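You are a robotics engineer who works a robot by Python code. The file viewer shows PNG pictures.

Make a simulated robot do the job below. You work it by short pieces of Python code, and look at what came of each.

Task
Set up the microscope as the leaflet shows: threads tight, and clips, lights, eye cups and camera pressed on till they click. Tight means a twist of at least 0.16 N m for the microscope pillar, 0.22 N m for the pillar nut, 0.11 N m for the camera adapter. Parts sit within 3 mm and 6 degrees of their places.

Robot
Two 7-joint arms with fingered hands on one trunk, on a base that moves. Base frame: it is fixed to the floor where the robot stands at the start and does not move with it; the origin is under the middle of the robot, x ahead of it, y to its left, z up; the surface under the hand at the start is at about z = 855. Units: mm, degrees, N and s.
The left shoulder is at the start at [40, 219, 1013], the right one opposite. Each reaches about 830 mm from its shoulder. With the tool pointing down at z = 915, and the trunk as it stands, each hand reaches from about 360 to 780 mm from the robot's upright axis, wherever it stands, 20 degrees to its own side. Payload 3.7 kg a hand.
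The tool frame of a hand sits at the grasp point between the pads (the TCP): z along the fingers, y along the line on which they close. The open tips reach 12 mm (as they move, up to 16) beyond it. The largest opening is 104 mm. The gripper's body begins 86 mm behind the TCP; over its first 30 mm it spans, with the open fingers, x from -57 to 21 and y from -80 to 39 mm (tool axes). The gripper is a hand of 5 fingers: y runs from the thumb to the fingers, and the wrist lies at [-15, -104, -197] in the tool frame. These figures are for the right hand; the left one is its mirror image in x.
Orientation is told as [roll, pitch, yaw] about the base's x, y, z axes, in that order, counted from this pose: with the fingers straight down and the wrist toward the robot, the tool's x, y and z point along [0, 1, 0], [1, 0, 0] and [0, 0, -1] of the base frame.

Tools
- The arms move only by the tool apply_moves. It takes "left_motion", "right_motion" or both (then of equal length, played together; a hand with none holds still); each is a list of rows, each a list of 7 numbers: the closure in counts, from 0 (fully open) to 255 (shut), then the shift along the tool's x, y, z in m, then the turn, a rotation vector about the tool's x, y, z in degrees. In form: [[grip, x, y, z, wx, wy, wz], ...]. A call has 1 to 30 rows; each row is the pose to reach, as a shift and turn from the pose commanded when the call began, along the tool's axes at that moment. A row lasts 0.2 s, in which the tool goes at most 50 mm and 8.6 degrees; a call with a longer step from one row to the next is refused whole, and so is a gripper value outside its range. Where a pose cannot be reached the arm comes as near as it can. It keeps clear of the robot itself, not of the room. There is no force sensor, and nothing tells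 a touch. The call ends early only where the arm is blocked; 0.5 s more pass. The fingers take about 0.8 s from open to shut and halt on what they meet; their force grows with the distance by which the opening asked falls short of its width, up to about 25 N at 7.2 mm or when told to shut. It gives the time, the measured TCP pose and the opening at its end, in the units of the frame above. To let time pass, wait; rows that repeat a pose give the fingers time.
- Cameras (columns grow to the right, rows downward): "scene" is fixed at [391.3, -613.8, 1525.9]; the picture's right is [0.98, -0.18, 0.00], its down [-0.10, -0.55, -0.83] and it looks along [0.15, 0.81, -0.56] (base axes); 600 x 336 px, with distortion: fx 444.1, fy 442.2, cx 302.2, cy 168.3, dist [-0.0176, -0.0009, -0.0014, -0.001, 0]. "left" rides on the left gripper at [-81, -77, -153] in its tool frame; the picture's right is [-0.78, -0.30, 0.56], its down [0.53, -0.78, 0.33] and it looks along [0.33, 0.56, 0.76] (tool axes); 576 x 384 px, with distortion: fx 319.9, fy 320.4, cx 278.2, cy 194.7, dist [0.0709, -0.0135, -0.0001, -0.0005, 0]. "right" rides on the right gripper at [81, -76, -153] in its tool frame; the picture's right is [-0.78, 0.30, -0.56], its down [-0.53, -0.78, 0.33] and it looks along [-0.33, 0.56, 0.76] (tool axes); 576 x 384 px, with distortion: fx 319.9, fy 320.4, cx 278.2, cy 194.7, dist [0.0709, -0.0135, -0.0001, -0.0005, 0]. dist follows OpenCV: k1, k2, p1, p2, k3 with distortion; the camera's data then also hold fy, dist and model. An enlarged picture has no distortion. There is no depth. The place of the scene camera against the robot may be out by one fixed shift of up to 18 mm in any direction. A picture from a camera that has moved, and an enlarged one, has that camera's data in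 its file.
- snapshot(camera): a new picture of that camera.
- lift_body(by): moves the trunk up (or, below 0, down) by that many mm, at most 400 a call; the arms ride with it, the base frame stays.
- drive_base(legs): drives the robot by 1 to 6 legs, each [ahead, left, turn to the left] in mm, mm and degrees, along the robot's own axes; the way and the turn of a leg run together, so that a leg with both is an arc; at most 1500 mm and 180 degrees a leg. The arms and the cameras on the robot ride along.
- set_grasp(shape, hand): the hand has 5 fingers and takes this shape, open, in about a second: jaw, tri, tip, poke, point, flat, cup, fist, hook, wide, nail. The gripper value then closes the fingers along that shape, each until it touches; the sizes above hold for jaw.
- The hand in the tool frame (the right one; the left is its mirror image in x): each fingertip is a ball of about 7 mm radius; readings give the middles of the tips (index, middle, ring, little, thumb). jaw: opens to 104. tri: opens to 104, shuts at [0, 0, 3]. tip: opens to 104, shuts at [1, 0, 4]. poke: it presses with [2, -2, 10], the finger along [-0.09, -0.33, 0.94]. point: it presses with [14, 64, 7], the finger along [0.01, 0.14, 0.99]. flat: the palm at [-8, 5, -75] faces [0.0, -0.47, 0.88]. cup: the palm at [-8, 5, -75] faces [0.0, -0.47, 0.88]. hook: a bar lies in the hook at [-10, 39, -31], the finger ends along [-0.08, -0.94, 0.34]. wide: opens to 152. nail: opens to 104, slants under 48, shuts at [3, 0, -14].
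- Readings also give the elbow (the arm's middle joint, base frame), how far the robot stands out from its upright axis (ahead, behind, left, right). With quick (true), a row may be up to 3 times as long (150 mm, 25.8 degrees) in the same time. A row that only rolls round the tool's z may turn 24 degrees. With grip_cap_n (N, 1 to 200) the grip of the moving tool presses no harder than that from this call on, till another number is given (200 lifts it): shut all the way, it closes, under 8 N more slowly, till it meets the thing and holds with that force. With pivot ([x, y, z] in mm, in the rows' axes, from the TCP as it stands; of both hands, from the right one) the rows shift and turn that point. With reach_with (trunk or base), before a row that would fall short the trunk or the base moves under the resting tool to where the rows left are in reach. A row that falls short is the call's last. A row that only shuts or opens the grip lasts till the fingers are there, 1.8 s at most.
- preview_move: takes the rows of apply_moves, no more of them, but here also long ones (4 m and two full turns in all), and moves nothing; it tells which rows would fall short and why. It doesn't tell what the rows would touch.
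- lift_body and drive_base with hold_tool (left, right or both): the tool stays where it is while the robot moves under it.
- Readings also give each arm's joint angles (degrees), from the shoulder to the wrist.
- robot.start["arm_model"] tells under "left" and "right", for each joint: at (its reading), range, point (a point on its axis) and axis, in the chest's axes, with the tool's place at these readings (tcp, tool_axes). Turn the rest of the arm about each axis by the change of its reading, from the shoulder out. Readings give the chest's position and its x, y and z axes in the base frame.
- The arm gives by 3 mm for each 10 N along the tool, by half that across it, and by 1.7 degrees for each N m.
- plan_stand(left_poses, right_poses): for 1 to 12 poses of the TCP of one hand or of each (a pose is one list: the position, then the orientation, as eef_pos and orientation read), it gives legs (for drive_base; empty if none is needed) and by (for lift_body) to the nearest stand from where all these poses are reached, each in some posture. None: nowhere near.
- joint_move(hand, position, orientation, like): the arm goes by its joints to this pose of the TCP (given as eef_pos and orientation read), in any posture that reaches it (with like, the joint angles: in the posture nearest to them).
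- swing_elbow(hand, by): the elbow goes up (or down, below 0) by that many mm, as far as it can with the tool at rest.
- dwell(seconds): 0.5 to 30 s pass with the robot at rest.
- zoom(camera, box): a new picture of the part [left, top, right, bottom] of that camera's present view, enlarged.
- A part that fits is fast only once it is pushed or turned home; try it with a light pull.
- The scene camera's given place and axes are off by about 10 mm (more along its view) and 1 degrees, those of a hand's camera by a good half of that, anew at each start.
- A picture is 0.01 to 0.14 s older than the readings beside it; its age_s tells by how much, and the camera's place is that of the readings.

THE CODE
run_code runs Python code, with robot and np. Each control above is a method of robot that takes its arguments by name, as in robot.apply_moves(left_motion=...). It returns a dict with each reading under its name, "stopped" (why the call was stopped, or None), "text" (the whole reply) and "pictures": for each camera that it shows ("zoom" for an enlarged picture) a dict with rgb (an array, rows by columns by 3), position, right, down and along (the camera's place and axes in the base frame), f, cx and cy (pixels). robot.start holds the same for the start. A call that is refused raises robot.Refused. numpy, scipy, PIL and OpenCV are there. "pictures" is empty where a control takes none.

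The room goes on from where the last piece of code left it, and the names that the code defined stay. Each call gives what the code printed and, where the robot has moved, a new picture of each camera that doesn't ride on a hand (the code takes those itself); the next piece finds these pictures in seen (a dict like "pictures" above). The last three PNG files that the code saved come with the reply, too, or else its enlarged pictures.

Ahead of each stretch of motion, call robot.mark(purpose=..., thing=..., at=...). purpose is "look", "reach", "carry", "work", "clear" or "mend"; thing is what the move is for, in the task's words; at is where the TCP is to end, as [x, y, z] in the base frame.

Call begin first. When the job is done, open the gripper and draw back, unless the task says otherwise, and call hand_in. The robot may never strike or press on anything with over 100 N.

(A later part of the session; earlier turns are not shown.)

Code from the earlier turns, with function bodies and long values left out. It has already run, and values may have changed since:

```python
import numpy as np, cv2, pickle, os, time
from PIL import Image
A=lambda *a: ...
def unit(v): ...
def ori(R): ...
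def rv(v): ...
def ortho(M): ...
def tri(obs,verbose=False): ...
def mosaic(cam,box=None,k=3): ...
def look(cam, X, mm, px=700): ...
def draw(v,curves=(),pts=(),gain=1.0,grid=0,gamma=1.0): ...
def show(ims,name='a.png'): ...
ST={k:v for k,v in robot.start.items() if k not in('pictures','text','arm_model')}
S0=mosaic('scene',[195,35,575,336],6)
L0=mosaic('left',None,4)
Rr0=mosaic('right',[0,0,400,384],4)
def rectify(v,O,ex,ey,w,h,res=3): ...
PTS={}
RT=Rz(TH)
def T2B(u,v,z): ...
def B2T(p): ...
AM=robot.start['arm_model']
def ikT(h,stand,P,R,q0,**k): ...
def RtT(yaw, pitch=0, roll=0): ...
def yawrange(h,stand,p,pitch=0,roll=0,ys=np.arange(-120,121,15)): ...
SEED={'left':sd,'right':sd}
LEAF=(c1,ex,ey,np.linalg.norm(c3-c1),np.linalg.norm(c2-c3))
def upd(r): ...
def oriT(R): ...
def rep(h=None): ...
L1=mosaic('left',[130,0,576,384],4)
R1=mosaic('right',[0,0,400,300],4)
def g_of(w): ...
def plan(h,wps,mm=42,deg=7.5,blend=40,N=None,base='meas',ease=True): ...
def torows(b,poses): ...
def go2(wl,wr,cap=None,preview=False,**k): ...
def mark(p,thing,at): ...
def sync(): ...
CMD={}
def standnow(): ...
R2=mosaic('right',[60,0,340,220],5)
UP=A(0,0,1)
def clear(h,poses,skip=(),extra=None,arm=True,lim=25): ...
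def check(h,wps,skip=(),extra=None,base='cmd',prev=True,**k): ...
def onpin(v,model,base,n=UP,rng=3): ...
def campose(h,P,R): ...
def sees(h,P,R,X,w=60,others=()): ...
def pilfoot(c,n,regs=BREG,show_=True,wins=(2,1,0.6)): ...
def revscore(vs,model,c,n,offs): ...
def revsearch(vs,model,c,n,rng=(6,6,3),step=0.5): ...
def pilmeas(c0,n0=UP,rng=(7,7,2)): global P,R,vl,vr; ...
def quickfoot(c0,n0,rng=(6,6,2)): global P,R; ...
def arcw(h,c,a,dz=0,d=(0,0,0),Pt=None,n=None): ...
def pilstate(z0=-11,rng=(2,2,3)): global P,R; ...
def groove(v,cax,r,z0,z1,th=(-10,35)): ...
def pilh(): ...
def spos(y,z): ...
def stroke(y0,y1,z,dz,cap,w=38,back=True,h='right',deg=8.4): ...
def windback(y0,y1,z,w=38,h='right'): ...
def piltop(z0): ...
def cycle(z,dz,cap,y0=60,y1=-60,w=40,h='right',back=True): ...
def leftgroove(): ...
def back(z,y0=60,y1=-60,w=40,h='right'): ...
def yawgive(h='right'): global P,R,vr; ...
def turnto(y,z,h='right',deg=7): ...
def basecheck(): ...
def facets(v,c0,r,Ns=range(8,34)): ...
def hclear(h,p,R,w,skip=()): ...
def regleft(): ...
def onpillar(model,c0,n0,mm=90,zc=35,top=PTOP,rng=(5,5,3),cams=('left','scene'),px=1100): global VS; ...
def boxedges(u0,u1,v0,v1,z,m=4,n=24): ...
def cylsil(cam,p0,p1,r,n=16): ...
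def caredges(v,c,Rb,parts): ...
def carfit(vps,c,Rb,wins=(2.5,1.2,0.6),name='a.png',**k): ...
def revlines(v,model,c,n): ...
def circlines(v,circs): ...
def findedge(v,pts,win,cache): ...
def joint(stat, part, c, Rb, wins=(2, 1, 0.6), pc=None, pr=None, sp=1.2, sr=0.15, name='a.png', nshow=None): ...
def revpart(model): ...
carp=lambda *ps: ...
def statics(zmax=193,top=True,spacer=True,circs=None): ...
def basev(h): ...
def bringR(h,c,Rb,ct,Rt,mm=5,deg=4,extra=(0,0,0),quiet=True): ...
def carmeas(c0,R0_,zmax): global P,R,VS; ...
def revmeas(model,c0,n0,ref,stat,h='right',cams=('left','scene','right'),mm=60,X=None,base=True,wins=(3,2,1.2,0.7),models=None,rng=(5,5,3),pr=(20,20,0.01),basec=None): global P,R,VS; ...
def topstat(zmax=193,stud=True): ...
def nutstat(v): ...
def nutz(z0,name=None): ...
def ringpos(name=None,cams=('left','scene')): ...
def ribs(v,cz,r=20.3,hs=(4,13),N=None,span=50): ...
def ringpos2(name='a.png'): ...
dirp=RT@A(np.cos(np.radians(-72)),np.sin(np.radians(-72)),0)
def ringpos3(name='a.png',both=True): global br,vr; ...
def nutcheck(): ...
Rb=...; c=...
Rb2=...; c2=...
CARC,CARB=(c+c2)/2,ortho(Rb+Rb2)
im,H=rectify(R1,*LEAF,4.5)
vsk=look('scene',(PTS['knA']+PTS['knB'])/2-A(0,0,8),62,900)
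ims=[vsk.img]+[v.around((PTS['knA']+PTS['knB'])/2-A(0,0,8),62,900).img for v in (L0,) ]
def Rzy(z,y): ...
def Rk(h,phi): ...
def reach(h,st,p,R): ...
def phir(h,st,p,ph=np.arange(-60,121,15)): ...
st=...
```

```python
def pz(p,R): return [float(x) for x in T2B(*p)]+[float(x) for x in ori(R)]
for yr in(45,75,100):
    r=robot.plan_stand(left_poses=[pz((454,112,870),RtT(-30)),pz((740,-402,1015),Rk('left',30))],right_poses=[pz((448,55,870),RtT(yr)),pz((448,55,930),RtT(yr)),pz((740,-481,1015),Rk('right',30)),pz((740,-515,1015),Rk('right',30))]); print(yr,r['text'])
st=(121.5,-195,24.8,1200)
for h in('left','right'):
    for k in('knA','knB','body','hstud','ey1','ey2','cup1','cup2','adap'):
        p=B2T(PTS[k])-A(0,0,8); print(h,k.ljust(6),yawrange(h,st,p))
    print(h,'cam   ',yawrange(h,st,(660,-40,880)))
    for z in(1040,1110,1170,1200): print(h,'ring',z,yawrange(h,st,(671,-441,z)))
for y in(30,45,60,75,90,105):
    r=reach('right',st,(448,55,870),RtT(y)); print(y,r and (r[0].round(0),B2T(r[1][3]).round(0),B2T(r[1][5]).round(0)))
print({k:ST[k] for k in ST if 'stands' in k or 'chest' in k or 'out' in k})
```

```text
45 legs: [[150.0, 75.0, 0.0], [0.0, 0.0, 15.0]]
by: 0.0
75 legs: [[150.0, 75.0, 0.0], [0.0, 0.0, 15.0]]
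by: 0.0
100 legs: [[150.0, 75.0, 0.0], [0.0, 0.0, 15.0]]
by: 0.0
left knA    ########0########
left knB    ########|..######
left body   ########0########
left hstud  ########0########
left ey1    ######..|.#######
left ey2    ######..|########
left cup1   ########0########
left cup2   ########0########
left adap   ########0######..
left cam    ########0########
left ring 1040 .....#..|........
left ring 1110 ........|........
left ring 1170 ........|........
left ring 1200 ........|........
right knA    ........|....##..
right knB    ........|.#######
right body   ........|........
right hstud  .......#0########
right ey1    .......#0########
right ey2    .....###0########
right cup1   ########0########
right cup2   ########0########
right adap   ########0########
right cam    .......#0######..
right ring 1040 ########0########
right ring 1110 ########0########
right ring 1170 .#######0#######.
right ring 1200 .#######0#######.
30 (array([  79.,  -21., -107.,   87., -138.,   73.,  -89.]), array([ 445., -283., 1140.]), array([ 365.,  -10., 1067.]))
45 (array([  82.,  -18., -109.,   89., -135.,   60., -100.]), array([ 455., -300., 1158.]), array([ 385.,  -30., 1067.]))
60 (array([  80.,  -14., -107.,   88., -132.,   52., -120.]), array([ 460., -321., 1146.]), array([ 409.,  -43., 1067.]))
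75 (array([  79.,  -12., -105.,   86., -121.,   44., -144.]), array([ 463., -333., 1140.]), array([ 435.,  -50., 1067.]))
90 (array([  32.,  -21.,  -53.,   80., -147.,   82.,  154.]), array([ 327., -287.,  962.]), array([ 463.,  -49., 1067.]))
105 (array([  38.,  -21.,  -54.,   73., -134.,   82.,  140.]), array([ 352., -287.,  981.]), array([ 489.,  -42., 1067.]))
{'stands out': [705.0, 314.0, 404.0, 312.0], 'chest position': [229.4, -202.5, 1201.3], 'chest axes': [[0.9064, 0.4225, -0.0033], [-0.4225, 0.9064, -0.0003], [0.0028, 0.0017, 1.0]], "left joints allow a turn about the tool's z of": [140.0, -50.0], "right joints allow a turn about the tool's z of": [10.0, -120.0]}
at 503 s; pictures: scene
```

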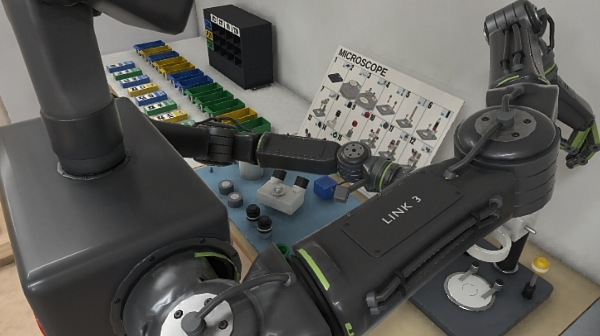

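```python
for st in[(121.5,-280.5,24.8,1200),(121.5,-330,24.8,1200),(121.5,-280.5,14.8,1200)]:
    print(st)
    for z in(1040,1070,1115,1170): print('  left ring',z,yawrange('left',st,(671,-441,z)),'roll-20',yawrange('left',st,(671,-441,z),0,-20),'roll20',yawrange('left',st,(671,-441,z),0,20))
    print('  left body',yawrange('left',st,(539,138,945)),yawrange('left',st,(539,138,1020)))
    print('  right head',yawrange('right',st,(527,-19,890)))
for v in(-100,-50,0,50):
    st=(121.5,v,24.8,1200); print(v,'R knB',yawrange('right',st,(448,55,870)),'L knA',yawrange('left',st,(454,112,870)))
    for y in(30,60):
        r=reach('right',st,(448,55,870),RtT(y)); print('   ',y,r and (r[0].round(0),B2T(r[1][3]).round(0),B2T(r[1][5]).round(0)))
for h,p in(('left',(740,-402,1015)),('right',(740,-481,1015))):
    for phi in(0,15,30,45,60,75):
        st=standnow(); q,e,pts=ikT(h,st,T2B(*p),Rk(h,phi),ST[h+'_joint angles'],it=80,pull=3); print(h,phi,round(e,1),q.round(0),'elb',B2T(pts[3]).round(0),'wr',B2T(pts[5]).round(0),'cam',B2T(campose(h,T2B(*p),Rk(h,phi))[0]).round(0)); clear(h,[(T2B(*p),Rk(h,phi),g_of(50))],skip=('pin',),arm=False,lim=20)
```

```text
(121.5, -280.5, 24.8, 1200)
  left ring 1040 ..######0#....... roll-20 ....####0###..... roll20 ########|........
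  left ring 1070 ..######0#....... roll-20 ....####0###..... roll20 ########|........
  left ring 1115 ..######0#....... roll-20 ....####0###..... roll20 #######.|........
  left ring 1170 ...#####0........ roll-20 ....####0###..... roll20 #######.|........
  left body ########0######## ########0########
  right head ........|.######.
(121.5, -330, 24.8, 1200)
  left ring 1040 .#######0###..... roll-20 ...#####0####.... roll20 ########0........
  left ring 1070 .#######0##...... roll-20 ...#####0####.... roll20 ########0........
  left ring 1115 .#######0##...... roll-20 ...#####0####.... roll20 ########0........
  left ring 1170 ..######0##...... roll-20 ....####0####.... roll20 ########0........
  left body ########0######## ########0########
  right head ........|........
(121.5, -280.5, 14.8, 1200)
  left ring 1040 ########0###..... roll-20 ...#####0#####... roll20 ########0#.......
  left ring 1070 ########0###..... roll-20 ...#####0#####... roll20 ########0........
  left ring 1115 .#######0###..... roll-20 ...#####0#####... roll20 ########0........
  left ring 1170 .#######0##...... roll-20 ...#####0####.... roll20 ########0........
  left body ########0######## ########0########
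  right head ........|........
-100 R knB .......#0######## L knA ########|.#######
    30 (array([  84.,   -6., -111.,  107., -141.,   74.,  -81.]), array([ 472., -266., 1163.]), array([ 365.,  -10., 1067.]))
    60 (array([  79.,    4., -106.,  107., -138.,   55., -120.]), array([ 472., -321., 1135.]), array([ 409.,  -43., 1067.]))
-50 R knB ....####0######## L knA #######.|########
    30 (array([  83.,    3., -112.,  116., -145.,   75.,  -82.]), array([ 476., -267., 1156.]), array([ 365.,  -10., 1067.]))
    60 (array([  77.,   13., -105.,  115., -140.,   56., -122.]), array([ 466., -324., 1129.]), array([ 409.,  -43., 1067.]))
0 R knB ########0######## L knA ########0########
    30 (array([  81.,   13., -111.,  124., -149.,   76.,  -85.]), array([ 470., -273., 1146.]), array([ 365.,  -10., 1067.]))
    60 (array([  75.,   23., -104.,  122., -141.,   55., -127.]), array([ 449., -328., 1122.]), array([ 409.,  -43., 1067.]))
50 R knB ########0######## L knA ########0########
    30 (array([  78.,   24., -111.,  131., -153.,   75.,  -90.]), array([ 451., -282., 1137.]), array([ 365.,  -10., 1067.]))
    60 (array([  72.,   34., -102.,  127., -141.,   53., -133.]), array([ 422., -332., 1118.]), array([ 409.,  -43., 1067.]))
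left 0 0.3 [ 41.   3. -37.  66.  93. -23.  24.] elb [384. -57. 972.] wr [ 635. -205. 1000.] cam [ 663. -249. 1096.]
 clearance left 1 rows: [('carR', (4.6, 0, 0)), ('ltL', (6.2, 0, 16)), ('carS', (6.3, 0, 4)), ('carB', (14.1, 0, 4)), ('pillar', (16.8, 0, 4)), ('spL', (17.8, 0, 8)), ('spS', (19.2, 0, 4))]
left 15 0.3 [ 53.  13. -60.  70.  83. -15.  69.] elb [ 419.   -6. 1022.] wr [ 635. -205. 1028.] cam [ 687. -249. 1113.]
 clearance left 1 rows: [('carS', (6.0, 0, 4)), ('ltL', (6.3, 0, 17)), ('carR', (11.0, 0, 0)), ('carB', (12.0, 0, 8)), ('spL', (13.9, 0, 8)), ('pillar', (16.5, 0, 4))]
left 30 0.3 [ 57.  14. -61.  70.  77. -25.  90.] elb [ 429.   -4. 1037.] wr [ 642. -205. 1054.] cam [ 714. -249. 1124.]
 clearance left 1 rows: [('ltL', (5.9, 0, 14)), ('carS', (6.2, 0, 4)), ('carB', (8.9, 0, 8)), ('spL', (13.9, 0, 8)), ('pillar', (16.7, 0, 4)), ('carR', (18.8, 0, 0))]
left 45 0.2 [ 60.  13. -60.  68.  80. -37. 100.] elb [ 438.   -9. 1052.] wr [ 656. -205. 1078.] cam [ 743. -249. 1127.]
 clearance left 1 rows: [('ltL', (0.0, 0, 10)), ('carB', (5.8, 0, 8)), ('carS', (7.2, 0, 4)), ('spL', (14.2, 0, 4)), ('pillar', (17.7, 0, 4))]
left 60 0.3 [ 64.  11. -61.  62.  88. -46. 106.] elb [ 449.  -19. 1071.] wr [ 675. -205. 1098.] cam [ 772. -249. 1122.]
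 clearance left 1 rows: [('ltL', (-10.6, 0, 10)), ('carB', (4.4, 0, 8)), ('carS', (9.2, 0, 4)), ('spL', (13.7, 0, 4)), ('pillar', (19.7, 0, 4))]
left 75 0.2 [ 67.   8. -60.  54.  95. -57. 111.] elb [ 458.  -38. 1088.] wr [ 699. -205. 1112.] cam [ 798. -249. 1110.]
 clearance left 1 rows: [('ltL', (-13.9, 0, 10)), ('carB', (4.2, 0, 8)), ('carS', (12.7, 0, 4)), ('spL', (16.9, 0, 4))]
right 0 0.2 [ 35.  22.  -1.  61. 105. -63.   9.] elb [ 348. -622.  977.] wr [ 635. -678. 1000.] cam [ 664. -633. 1096.]
 clearance right 1 rows: [('rack', (0.5, 0, 21)), ('carS', (5.3, 0, 4)), ('carR', (5.3, 0, 0)), ('ltR', (6.1, 0, 16)), ('carB', (14.1, 0, 4)), ('pillar', (15.8, 0, 4)), ('spL', (17.1, 0, 8)), ('spS', (18.6, 0, 4))]
right 15 0.2 [ 36.  29. -10.  65. 103. -61.  30.] elb [ 345. -650.  991.] wr [ 635. -678. 1028.] cam [ 687. -633. 1113.]
 clearance right 1 rows: [('rack', (2.0, 0, 21)), ('carS', (5.0, 0, 4)), ('ltR', (6.2, 0, 17)), ('carR', (11.4, 0, 0)), ('carB', (12.0, 0, 8)), ('spL', (13.1, 0, 8)), ('pillar', (15.5, 0, 4))]
right 30 0.2 [ 40.  33. -18.  66. 101. -62.  48.] elb [ 352. -669. 1013.] wr [ 642. -678. 1054.] cam [ 714. -633. 1123.]
 clearance right 1 rows: [('carS', (5.3, 0, 4)), ('ltR', (5.9, 0, 14)), ('rack', (6.2, 0, 21)), ('carB', (8.9, 0, 8)), ('spL', (13.0, 0, 8)), ('pillar', (15.8, 0, 4)), ('carR', (19.2, 0, 0))]
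right 45 0.1 [ 46.  35. -25.  64. 100. -68.  63.] elb [ 365. -678. 1036.] wr [ 656. -678. 1078.] cam [ 743. -633. 1126.]
 clearance right 1 rows: [('ltR', (0.4, 0, 10)), ('carB', (5.8, 0, 8)), ('carS', (6.2, 0, 4)), ('rack', (13.2, 0, 21)), ('spL', (13.3, 0, 4)), ('pillar', (16.7, 0, 4))]
right 60 0.1 [ 53.  35. -31.  58. 100. -76.  75.] elb [ 384. -676. 1060.] wr [ 675. -678. 1098.] cam [ 772. -633. 1122.]
 clearance right 1 rows: [('ltR', (-10.6, 0, 10)), ('carB', (4.4, 0, 8)), ('carS', (8.3, 0, 4)), ('spL', (12.9, 0, 4)), ('pillar', (18.8, 0, 4))]
right 75 0.2 [ 60.  33. -36.  48. 101. -86.  84.] elb [ 407. -664. 1085.] wr [ 698. -678. 1112.] cam [ 798. -633. 1110.]
 clearance right 1 rows: [('ltR', (-13.9, 0, 10)), ('carB', (4.2, 0, 8)), ('carS', (11.9, 0, 4)), ('spL', (16.1, 0, 4))]
at 503 s; pictures: none, as the robot has not moved
```

```python
Xr=T2B(760,-670,930)
va=look('left',Xr,130,900); vb=look('right',Xr,130,900); vc=R2.around(Xr,130,900)
cor=[T2B(700,-657,1010),T2B(700,-657,855),T2B(800,-657,1010)]
show([draw(va,pts=cor,grid=100,gamma=0.8),draw(vb,pts=cor,grid=100,gamma=0.8)],'a.png'); show([draw(vc,pts=cor,grid=100,gamma=0.8)],'b.png')
```

```text
at 503 s; pictures: a.png, b.png
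```

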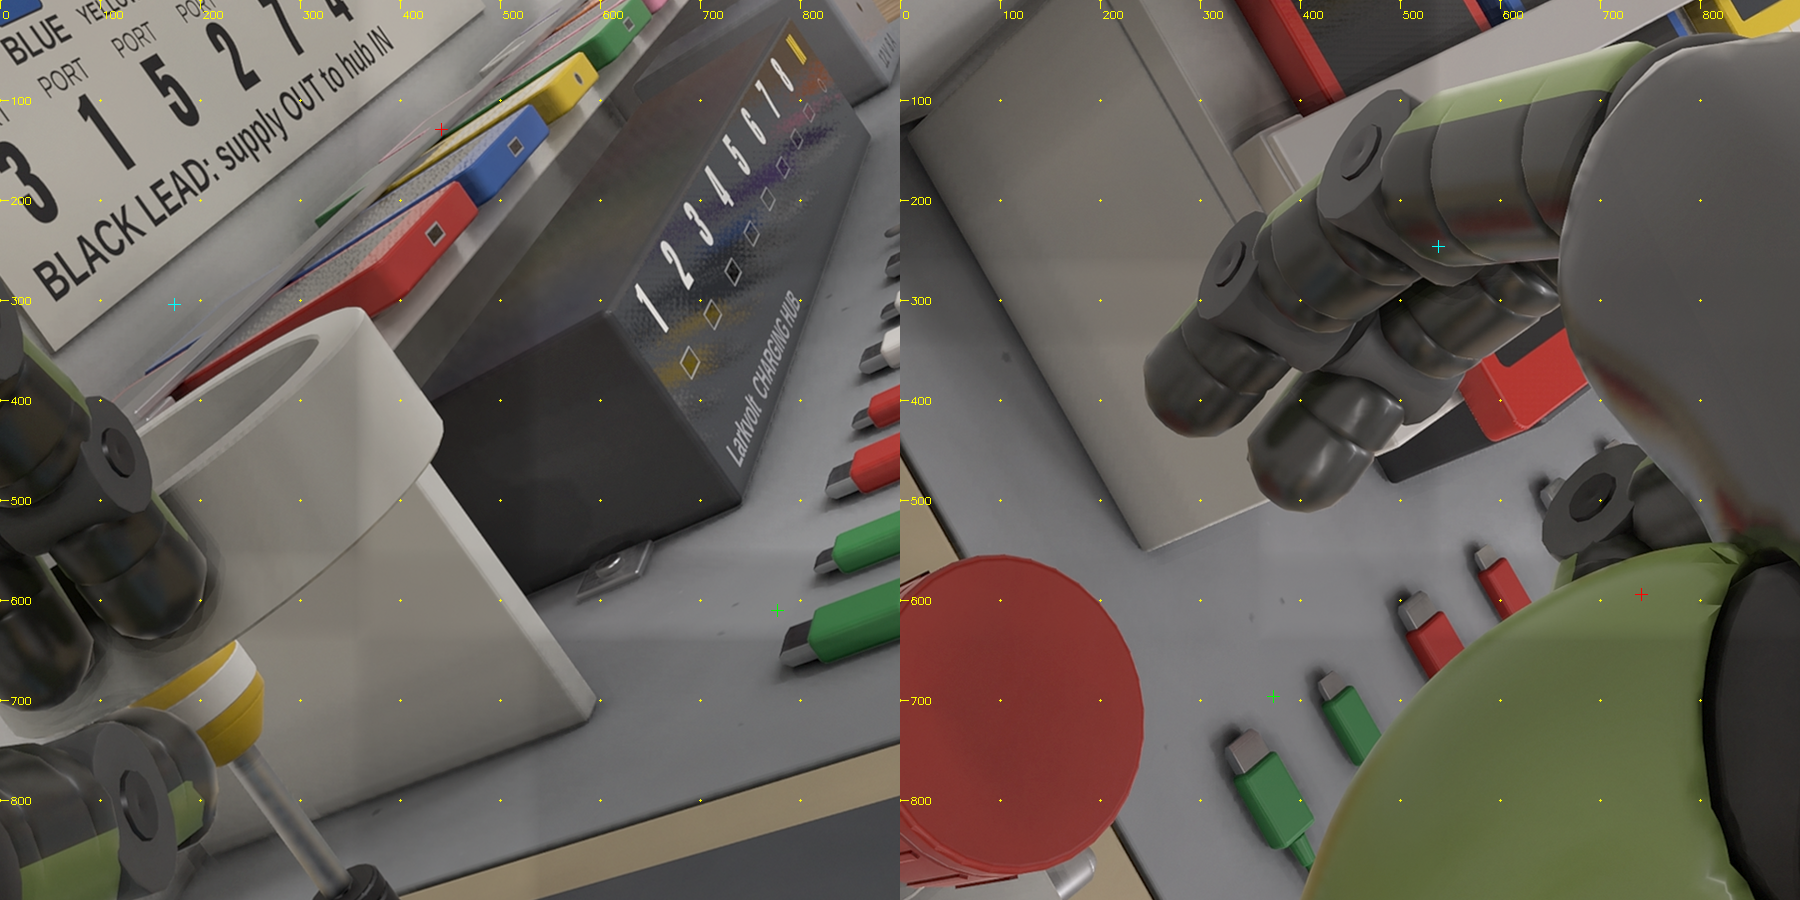

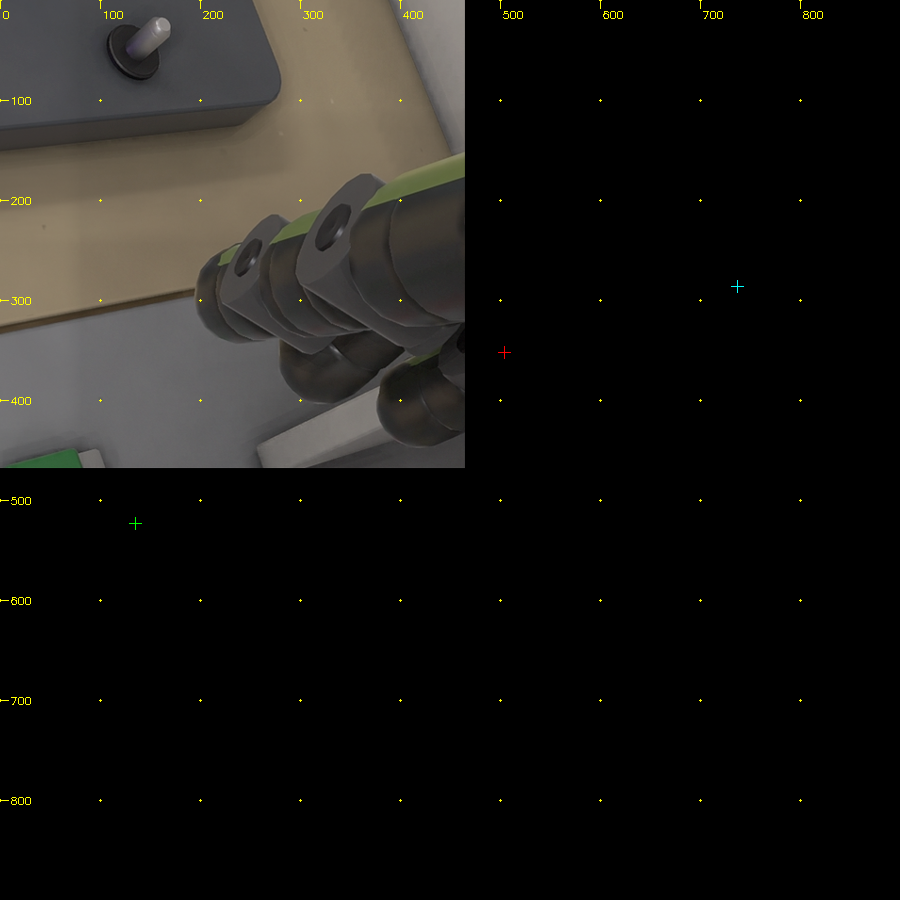

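```python
print(B2T(tri([(va,(590,718)),(vb,(245,550))],True)))
def Tk(h,t): return rv([0,-t if h=='right' else t,0])
PIN={h:CARC+CARB@A(-41.8,s*25,26.1) for h,s in(('left',1),('right',-1))}; print({h:B2T(p) for h,p in PIN.items()})
for h,s in(('left',1),('right',-1)):
  for t in(0,15,25):
    for phi in(15,30,45):
        Rr=Rk(h,phi)@Tk(h,t); p=PIN[h]+RT@A(0,s*12,0)-Rr@A(0,0,3.5)
        q,e,pts=ikT(h,standnow(),p,Rr,ST[h+'_joint angles'],it=80,pull=3); print(h,t,phi,round(e,1),q.round(0),'elb',B2T(pts[3]).round(0),sees(h,p+RT@A(0,s*24,0),Rr,[PIN[h]+RT@A(0,s*18,0),PIN[h]+RT@A(0,s*35,18)],36)); clear(h,[(p,Rr,g_of(50))],skip=('pin',),arm=False,lim=12)
```

```text
[ 961.73 -267.73  848.88] [0.32, 0.32]
[ 760.17 -647.11  848.88]
{'left': array([ 740.05, -416.64, 1014.77]), 'right': array([ 740.07, -466.64, 1015.17])}
left 0 15 0.3 [ 53.  13. -60.  70.  83. -15.  68.] elb [ 418.   -6. 1021.] (array([ 687., -224., 1113.]), [(295, 260, 207, 10), (307, 248, 184, 18)])
 clearance left 1 rows: [('carS', (6.8, 0, 4)), ('ltL', (7.1, 0, 17)), ('carR', (11.2, 0, 0))]
left 0 30 0.3 [ 56.  14. -61.  70.  77. -25.  90.] elb [ 428.   -3. 1037.] (array([ 714., -224., 1124.]), [(295, 260, 207, 10), (307, 256, 183, 14)])
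 clearance left 1 rows: [('ltL', (6.1, 0, 14)), ('carS', (7.1, 0, 4)), ('carB', (9.6, 0, 8))]
left 0 45 0.2 [ 60.  13. -60.  68.  80. -37. 100.] elb [ 438.   -9. 1051.] (array([ 743., -224., 1127.]), [(295, 260, 207, 10), (305, 264, 183, 9)])
 clearance left 1 rows: [('ltL', (-0.1, 0, 10)), ('carB', (6.6, 0, 8)), ('carS', (8.0, 0, 4))]
left 15 15 0.3 [ 62.  15. -66.  70.  74. -27.  77.] elb [ 441.   -0. 1061.] (array([ 696., -251., 1149.]), [(301, 256, 204, 12), (302, 246, 180, 18)])
 clearance left 1 rows: [('carS', (4.6, 0, 4)), ('carR', (11.1, 0, 0))]
left 15 30 0.3 [ 64.  12. -63.  65.  82. -39.  81.] elb [ 450.  -13. 1074.] (array([ 733., -251., 1156.]), [(301, 256, 204, 12), (303, 255, 180, 14)])
 clearance left 1 rows: [('carS', (4.9, 0, 4)), ('carB', (11.7, 0, 8))]
left 15 45 0.2 [ 67.   8. -61.  56.  89. -51.  84.] elb [ 458.  -33. 1088.] (array([ 770., -251., 1153.]), [(301, 256, 204, 12), (302, 264, 180, 9)])
 clearance left 1 rows: [('carS', (5.9, 0, 4)), ('ltL', (8.1, 0, 10)), ('carB', (8.8, 0, 8))]
left 25 15 0.3 [ 66.  13. -67.  68.  72. -36.  76.] elb [ 453.   -8. 1084.] (array([ 702., -273., 1170.]), [(303, 254, 202, 14), (298, 246, 178, 18)])
 clearance left 1 rows: [('carS', (3.2, 0, 4)), ('carR', (11.0, 0, 0))]
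left 25 30 0.2 [ 69.   9. -65.  59.  84. -48.  75.] elb [ 461.  -29. 1099.] (array([ 743., -273., 1174.]), [(303, 254, 202, 14), (299, 255, 178, 14)])
 clearance left 1 rows: [('carS', (3.6, 0, 4)), ('carB', (11.8, 0, 4))]
left 25 45 0.3 [ 72.   3. -60.  45.  91. -61.  74.] elb [ 468.  -62. 1115.] (array([ 784., -273., 1168.]), [(303, 254, 202, 14), (299, 263, 178, 9)])
 clearance left 1 rows: [('carS', (4.7, 0, 4)), ('carB', (9.5, 0, 4)), ('spL', (11.5, 0, 4)), ('ltL', (11.7, 0, 9))]
right 0 15 0.2 [ 36.  29. -10.  65. 103. -61.  30.] elb [ 345. -650.  992.] (array([ 687., -658., 1113.]), [(260, 261, 206, 10), (248, 249, 183, 18)])
 clearance right 1 rows: [('rack', (1.1, 0, 21)), ('carS', (6.1, 0, 4)), ('ltR', (7.4, 0, 17))]
right 0 30 0.2 [ 40.  33. -18.  66. 101. -63.  48.] elb [ 352. -670. 1013.] (array([ 715., -658., 1123.]), [(260, 261, 206, 10), (248, 257, 182, 14)])
 clearance right 1 rows: [('rack', (5.4, 0, 21)), ('carS', (6.3, 0, 4)), ('ltR', (6.5, 0, 14)), ('carB', (9.9, 0, 8))]
right 0 45 0.1 [ 46.  35. -24.  63. 100. -68.  63.] elb [ 365. -678. 1036.] (array([ 743., -658., 1126.]), [(260, 261, 206, 10), (250, 265, 182, 9)])
 clearance right 1 rows: [('ltR', (0.5, 0, 10)), ('carB', (6.8, 0, 8)), ('carS', (7.3, 0, 4))]
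right 15 15 0.2 [ 44.  36. -23.  66. 100. -61.  31.] elb [ 359. -679. 1031.] (array([ 697., -632., 1149.]), [(254, 257, 203, 13), (252, 247, 179, 18)])
 clearance right 1 rows: [('carS', (3.9, 0, 4)), ('carR', (12.0, 0, 0))]
right 15 30 0.1 [ 51.  36. -29.  61.  99. -69.  45.] elb [ 378. -679. 1055.] (array([ 733., -632., 1156.]), [(254, 257, 203, 13), (252, 256, 179, 14)])
 clearance right 1 rows: [('carS', (4.2, 0, 4)), ('carB', (11.9, 0, 8))]
right 15 45 0.1 [ 59.  34. -34.  52.  98. -79.  54.] elb [ 401. -667. 1079.] (array([ 770., -632., 1153.]), [(254, 257, 203, 13), (253, 264, 179, 9)])
 clearance right 1 rows: [('carS', (5.2, 0, 4)), ('ltR', (8.7, 0, 10)), ('carB', (9.0, 0, 8))]
right 25 15 0.2 [ 51.  39. -32.  67.  97. -62.  33.] elb [ 370. -691. 1058.] (array([ 702., -610., 1169.]), [(251, 255, 201, 14), (256, 247, 177, 18)])
 clearance right 1 rows: [('carS', (2.5, 0, 4)), ('carR', (11.9, 0, 0))]
right 25 30 0.1 [ 59.  36. -36.  57.  97. -73.  42.] elb [ 396. -677. 1082.] (array([ 744., -610., 1174.]), [(251, 255, 201, 14), (255, 256, 177, 14)])
 clearance right 1 rows: [('carS', (2.9, 0, 4))]
right 25 45 0.2 [ 67.  31. -40.  43.  95. -85.  47.] elb [ 425. -651. 1109.] (array([ 785., -610., 1167.]), [(251, 255, 201, 14), (256, 264, 177, 9)])
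 clearance right 1 rows: [('carS', (4.0, 0, 4)), ('carB', (9.7, 0, 4)), ('spL', (11.2, 0, 4))]
at 503 s; pictures: none, as the robot has not moved
```

```python
TK=12; PHI=22
def knobgrasp(h,yaw):
    Rr=RtT(yaw)@Tk(h,TK); up=Rr.T@UP; want=A(0,0,3.5)+7.5*up
    return Rr,want,up
RL,wantL,upL=knobgrasp('left',-25); RR,wantR,upR=knobgrasp('right',35)
PL=PTS['knA']-RL@wantL; PR=PTS['knB']-RR@wantR
print(wantL,wantR,B2T(PL),B2T(PR))
clear('left',[(PL,RL,g_of(56))],skip=('knA',),arm=False,lim=30); clear('right',[(PR,RR,g_of(56))],skip=('knA','knB'),arm=False,lim=30)
Pl=CMD['left'][0]
wl=[(Pl-dirp*45+A(0,0,5),None,None),(T2B(580,-230,1030),RtT(-55,30),g_of(30)),(T2B(455,60,1010),RL,g_of(56)),(PL+A(0,0,70),RL,g_of(56)),(PL+A(0,0,32),RL,g_of(56))]
DRV=250
wr=[(T2B(740,-440,1165),RtT(-45),None),(T2B(560,-330,1120),RtT(5),None),(PR+RT@A(0,-DRV,0)+A(0,0,110),RR,g_of(56))]
check('left',wl); check('right',wr,skip=())
```

```text
[ 1.56  0.   -3.84] [-1.56  0.   -3.84] [453.74 111.95 871.68] [447.75  55.69 871.7 ]
 clearance left 1 rows: [('table', (3.9, 0, 4)), ('bodyF', (11.5, 0, 9)), ('body', (14.5, 0, 17)), ('knB', (22.1, 0, 5))]
 clearance right 1 rows: [('table', (3.9, 0, 4)), ('bodyF', (23.7, 0, 10)), ('headnearL', (29.3, 0, 16))]
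 clearance left 43 rows: [('carR', (7.5, 0, 4)), ('bodyF', (11.5, 42, 9)), ('body', (18.3, 42, 17)), ('knA', (20.4, 42, 4))]
  17 left hand would fall short: row 7, 8, 9, 10, 11, 12, 13, 14, 15, 16, 17 (row 7: joint 3, 5 at its end (1 is at the shoulder); short by 26.0 mm and 4.0 degrees; another posture of the arm reaches the last pose; with reach_with the robot looks for a place from which the rows are in reach)
 clearance right 34 rows: []
  16 every row is in reach
at 503 s; pictures: scene
```

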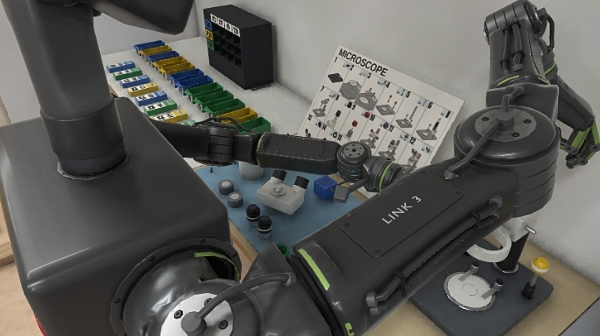

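```python
def trace(h,wps,st=None,q0=None,pull=3,every=2,**k):
    b,ps=plan(h,wps,base='cmd',**k); q=A(ST[h+'_joint angles']) if q0 is None else A(q0)
    for i,(P_,R_,g) in enumerate(ps):
        q,e,pts=ikT(h,st or standnow(),P_,R_,q,it=25,pull=pull)
        if i%every==0 or i==len(ps)-1: print('   ',i,B2T(P_).round(0),round(e,1),q.round(0),'elb',B2T(pts[3]).round(0))
    return q
for y in(-90,-60,-30,0,30):
    Rr,w_,_=knobgrasp('left',y)
    for q0 in SEED['left']:
        q,e,pts=ikT('left',standnow(),PL,Rr,q0,it=80,pull=3)
        if e<1: print(y,q.round(0),'elb',B2T(pts[3]).round(0))
trace('left',wl)
```

```text
-90 [-19.  62.  18. 104. 100. -81. -91.] elb [ 134.  221. 1057.]
-90 [ -40.  127.  -21.  104. -162.  -39. -160.] elb [ 295.  197. 1329.]
-90 [ -5.  97. -27. 104. -44.  48.  70.] elb [ 182.  255. 1224.]
-90 [-20.  63.  18. 104. 101. -80. -91.] elb [ 134.  223. 1060.]
-60 [-26.  49.  30. 116.  82. -75. -62.] elb [  91.  184. 1010.]
-60 [ -25.  119.  -31.  116. -148.  -16. -154.] elb [ 236.  222. 1322.]
-60 [-32.  55.  30. 116. -94.  67. 119.] elb [  87.  204. 1042.]
-60 [-27.  50.  30. 116.  82. -73. -62.] elb [  90.  188. 1016.]
-30 [-28.  41.  31. 127.  57. -71. -28.] elb [ 69. 154. 986.]
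-30 [  16.  104.  -58.  127. -148.   18. -143.] elb [ 155.  251. 1257.]
-30 [-33.  47.  30. 127.  58. -65. -24.] elb [  65.  175. 1011.]
-30 [ 13. 104. -55. 127.  30. -18.  40.] elb [ 159.  250. 1261.]
0 [ 23.  96. -61. 135.  21. -50.  70.] elb [ 164.  256. 1218.]
0 [  17.   97.  -55.  135. -160.   50. -109.] elb [ 167.  256. 1222.]
0 [  17.   97.  -54.  135. -160.   50. -109.] elb [ 167.  256. 1222.]
0 [  9.  98. -48. 135.  20. -50.  72.] elb [ 170.  255. 1227.]
30 [ 20.  83. -50. 135.  25. -84.  86.] elb [ 193.  251. 1150.]
30 [  30.   84.  -60.  135. -155.   83.  -92.] elb [ 197.  252. 1157.]
30 [  29.   84.  -60.  135. -155.   83.  -92.] elb [ 197.  252. 1157.]
30 [ 11.  81. -40. 135.  25. -85.  85.] elb [ 189.  250. 1142.]
    0 [ 649. -368. 1000.] 0.0 [ 37.  14. -37.  87.  94. -41. -55.] elb [365.   4. 964.]
    2 [ 617. -299. 1014.] 0.0 [ 37.  30. -40. 106.  79. -39. -27.] elb [345.  87. 986.]
    4 [ 583. -234. 1027.] 0.0 [ 43.  46. -45. 122.  63. -44.   4.] elb [ 329.  158. 1041.]
    6 [ 550. -161. 1025.] 0.0 [ 45.  62. -46. 132.  61. -48.  17.] elb [ 288.  211. 1095.]
    8 [ 519.  -88. 1020.] 0.0 [ 43.  77. -43. 139.  63. -50.  22.] elb [ 232.  244. 1146.]
    10 [ 487.  -15. 1015.] 0.0 [ 34.  94. -36. 142.  67. -48.  25.] elb [ 170.  256. 1214.]
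    12 [ 459.   57. 1003.] 0.0 [ 36. 109. -46. 142.  67. -41.  24.] elb [ 120.  244. 1277.]
    14 [454. 107. 943.] 0.0 [ 30. 111. -58. 135.  54. -27.  26.] elb [ 122.  242. 1286.]
    16 [454. 112. 904.] 0.0 [ 23. 107. -59. 132.  39. -24.  37.] elb [ 140.  247. 1272.]
at 503 s; pictures: none, as the robot has not moved
```

```python
def prev(h,wps,base='cmd',**k):
    b,ps=plan(h,wps,base=base,**k); st=max(1,int(np.ceil(len(ps)/30))); t=robot.preview_move(**{h+'_motion':torows(b,ps[::-1][::st][::-1])})['text']; return '%d %s'%(len(ps),t.split('\n')[0][:230])
for du,dv in[(100,280),(100,240),(130,280)]:
    D=RT@A(du,-dv,0)
    for yl in(-40,-20):
        RL,wantL,upL=knobgrasp('left',yl); PL=PTS['knA']-RL@wantL
        wl=[(Pl-dirp*45+A(0,0,5),None,None),(T2B(610,-260,1020),RtT(-55,30),g_of(30)),(PL+D+A(0,0,130),RL,g_of(56)),(PL+D,RL,g_of(56))]
        print((du,dv),'L',yl,prev('left',wl))
    for yr in(20,40):
        RR,wantR,upR=knobgrasp('right',yr); PR=PTS['knB']-RR@wantR
        wr=[(T2B(740,-440,1165),RtT(-45),None),(PR+D+RT@A(0,-150,150),RtT(10),None),(PR+D+A(0,0,90),RR,g_of(56)),(PR+D,RR,g_of(56))]
        print((du,dv),'R',yr,prev('right',wr))
```

```text
(100, 280) L -40 14 left hand would fall short: row 7, 8, 9, 10, 11, 12, 13, 14 (row 7: joint 3, 5 at its end (1 is at the shoulder); short by 7.0 mm and 3.0 degrees; another posture of the arm reaches the last pose; with reach_with the robot looks f
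(100, 280) L -20 15 left hand would fall short: row 7, 8, 9, 10, 11, 12, 13, 14, 15 (row 7: joint 3, 5 at its end (1 is at the shoulder); short by 10.0 mm and 5.0 degrees; another posture of the arm reaches the last pose; with reach_with the robot lo
(100, 280) R 20 16 right hand would fall short: row 12, 13, 14, 15 (row 12: the arm would meet the other arm; short by 4.0 mm and 0.0 degrees; another posture of the arm reaches the last pose; with reach_with the robot looks for a place from which t
(100, 280) R 40 17 right hand would fall short: row 13, 14, 15, 16, 17 (row 13: the arm would meet the other arm; short by 12.0 mm and 2.0 degrees; another posture of the arm reaches the last pose; with reach_with the robot looks for a place from wh
(100, 240) L -40 14 left hand would fall short: row 7, 8, 9, 10, 11, 12, 13, 14 (row 7: joint 3, 5 at its end (1 is at the shoulder); short by 10.0 mm and 3.0 degrees; another posture of the arm reaches the last pose; with reach_with the robot looks 
(100, 240) L -20 15 left hand would fall short: row 7, 8, 9, 10, 11, 12, 13, 14, 15 (row 7: joint 3, 5 at its end (1 is at the shoulder); short by 14.0 mm and 5.0 degrees; another posture of the arm reaches the last pose; with reach_with the robot lo
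(100, 240) R 20 17 right hand would fall short: row 12, 13, 14, 15, 16, 17 (row 12: the arm would meet the other arm; short by 17.0 mm and 2.0 degrees; another posture of the arm reaches the last pose; with reach_with the robot looks for a place fro
(100, 240) R 40 17 right hand would fall short: row 12, 13, 14, 15, 16, 17 (row 12: the arm would meet the other arm; short by 20.0 mm and 4.0 degrees; another posture of the arm reaches the last pose; with reach_with the robot looks for a place fro
(130, 280) L -40 14 left hand would fall short: row 7, 8, 9, 10, 11, 12, 13, 14 (row 7: joint 3, 5 at its end (1 is at the shoulder); short by 5.0 mm and 2.0 degrees; another posture of the arm reaches the last pose; with reach_with the robot looks f
(130, 280) L -20 15 left hand would fall short: row 7, 8, 9, 10, 11, 12, 13, 14, 15 (row 7: joint 3, 5 at its end (1 is at the shoulder); short by 8.0 mm and 4.0 degrees; another posture of the arm reaches the last pose; with reach_with the robot loo
(130, 280) R 20 16 right hand would fall short: row 12, 13, 14, 15, 16 (row 12: the arm would meet the other arm; short by 18.0 mm and 2.0 degrees; another posture of the arm reaches the last pose; with reach_with the robot looks for a place from wh
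(130, 280) R 40 17 right hand would fall short: row 13, 14, 15, 16, 17 (row 13: the arm would meet the other arm; short by 27.0 mm and 5.0 degrees; another posture of the arm reaches the last pose; with reach_with the robot looks for a place from wh
at 503 s; pictures: scene
```

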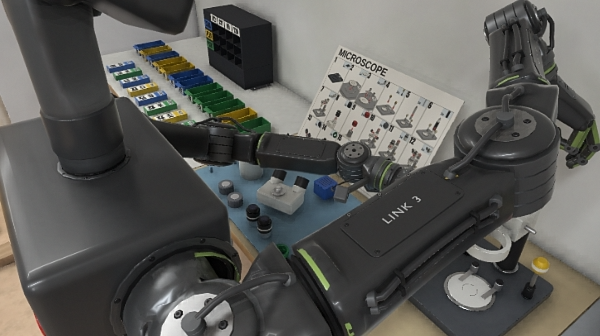

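```python
D=RT@A(100,-280,0); RL,wantL,upL=knobgrasp('left',-30); PL=PTS['knA']-RL@wantL
b0=Pl-dirp*45+A(0,0,5)
for mid in[(T2B(640,-300,1010),RtT(-40,45)),(T2B(640,-300,1010),RtT(-70,15)),(T2B(640,-300,1010),RtT(-35,15)),(T2B(650,-280,1050),RtT(-50,10)),(T2B(640,-250,1000),RtT(-20,50)),(T2B(640,-300,1000),RtT(-50,20,20)),(T2B(640,-300,1000),RtT(-50,20,-20))]:
    wl=[(b0,None,None),mid+(g_of(30),),(PL+D+A(0,0,120),RL,g_of(56)),(PL+D,RL,g_of(56))]
    print(B2T(mid[0]),oriT(mid[1]).round(0),prev('left',wl))
```

```text
[ 640. -300. 1010.] [ -0. -45. -40.] 15 left hand would fall short: row 8, 9, 10, 11, 12, 13, 14, 15 (row 8: joint 3, 5 at its end (1 is at the shoulder); short by 23.0 mm and 8.0 degrees; another posture of the arm reaches the last pose; with reach_with the robot looks
[ 640. -300. 1010.] [  0. -15. -70.] 15 every row is in reach
[ 640. -300. 1010.] [  0. -15. -35.] 15 left hand would fall short: row 7, 8, 9, 10, 11, 12, 13, 14, 15 (row 7: joint 3, 5 at its end (1 is at the shoulder); short by 6.0 mm and 4.0 degrees; another posture of the arm reaches the last pose; with reach_with the robot loo
[ 650. -280. 1050.] [  0. -10. -50.] 15 every row is in reach
[ 640. -250. 1000.] [  0. -50. -20.] 18 left hand would fall short: row 9, 10, 11, 12, 13, 14, 15, 16, 17, 18 (row 9: joint 5 at its end (1 is at the shoulder); short by 12.0 mm and 4.0 degrees; another posture of the arm reaches the last pose; with reach_with the robot
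[ 640. -300. 1000.] [ 20. -20. -50.] 15 left hand would fall short: row 7, 8, 9, 10, 11, 12, 13, 14, 15 (row 7: joint 3, 5 at its end (1 is at the shoulder); short by 9.0 mm and 6.0 degrees; another posture of the arm reaches the last pose; with reach_with the robot loo
[ 640. -300. 1000.] [-20. -20. -50.] 15 left hand would fall short: row 9, 10, 11, 12, 13, 14, 15 (row 9: joint 3, 5 at its end (1 is at the shoulder); short by 28.0 mm and 9.0 degrees; another posture of the arm reaches the last pose; with reach_with the robot looks fo
at 503 s; pictures: scene
```

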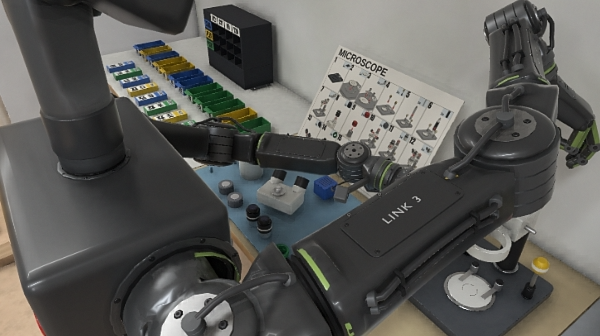

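```python
wl=[(b0,None,None),(T2B(650,-280,1045),RtT(-55,10),g_of(30)),(PL+D+A(0,0,125),RL,g_of(56))]
wr=[(T2B(745,-442,1160),RtT(-45),None),(T2B(600,-440,1090),RtT(15),None)]
check('left',wl); check('right',wr)
r=go2(wl,wr,base='cmd',preview=True)
if 'every row' in r['text'] and 'short' not in r['text']:
    mark('reach','knob',PL+D+A(0,0,125)); go2(wl,wr,base='cmd')
```

```text
clearance left 20 rows: [('carR', (7.5, 0, 4))]
  12 every row is in reach
 clearance right 15 rows: []
  12 every row is in reach
12 rows: every row is in reach
left fingertips at the last pose, as now bent (base frame): [[583.0, 70.0, 990.0], [584.0, 87.0, 994.0], [567.0, 92.0, 1055.0], [567.0, 103.0, 1064.0], [562.0, 80.0, 993.0]]
right fingertips at the last pose, as now bent (base frame): [[750.0, -117.0, 1087.0], [760.0, -132.0, 1087.0], [738.0, -171.0, 1146.0], [745.0, -180.0, 1152.0], [700.0, -170.0, 1087.0]]
left T [ 554.33 -169.66  997.  ] [ 12.    -0.2  -30.35] w 55.1 q [ 107.   43. -111.  129.   54.  -65.   63.] elb [ 396.  140. 1270.] t 507.9
   off from aim (table axes) [ 0.64 -1.64  0.32] [-0.1  -0.17 -0.35]
right T [ 599.57 -439.13 1091.8 ] [-0.2   0.1  14.95] w 55.8 q [103.  52. -88. 118.  73. -74.  54.] elb [ 363. -739. 1251.] t 507.9
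   off from aim (table axes) [-0.43  0.87  1.8 ] [-0.22  0.04 -0.05]
at 508 s; pictures: scene
```

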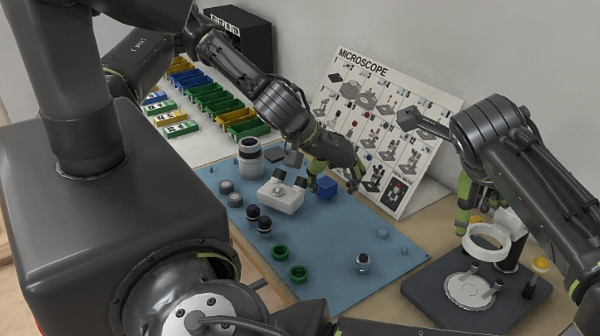

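```python
S5=mosaic('scene',[180,120,600,336],6); L5=mosaic('left',k=4)
show([cv2.resize(S5.img,None,fx=0.75,fy=0.75,interpolation=cv2.INTER_AREA)],'a.png'); show([cv2.resize(L5.img,None,fx=0.6,fy=0.6,interpolation=cv2.INTER_AREA)],'b.png')
mark('reach','knob',PL+A(0,0,125))
r=upd(robot.drive_base(legs=[[-100,280,0]])); print(r['text'][:300]); sync(); print(standnow()); rep()
```

```text
t: 510.6
left_eef_pos: [359.9, 299.0, 998.5]
left_orientation: [12.0, -0.2, -5.2]
left_grip_width: 55.1
left_shape: tri
left_fingertips: [[-9.4, 35.1, 3.8], [8.5, 35.1, 4.2], [25.2, -7.1, -55.1], [37.1, -7.8, -62.3], [0.6, -35.8, 3.1]]
left_joint angles: [107.2, 42.7, -110.9, 129.1, 54.1, -65.0, 63.
(np.float64(19.95390149126129), np.float64(10.485314266965986), 25.2, 1203.6)
left T [452.23 120.07 998.5 ] [ 12.    -0.2  -30.05] w 55.1 q [ 107.   43. -111.  129.   54.  -65.   63.] elb [ 292.  428. 1268.] t 510.6
right T [ 497.51 -149.08 1092.4 ] [ 0.1   0.1  15.05] w 55.8 q [103.  52. -88. 118.  73. -74.  54.] elb [ 266. -451. 1254.] t 510.6
at 511 s; pictures: scene, a.png, b.png
```

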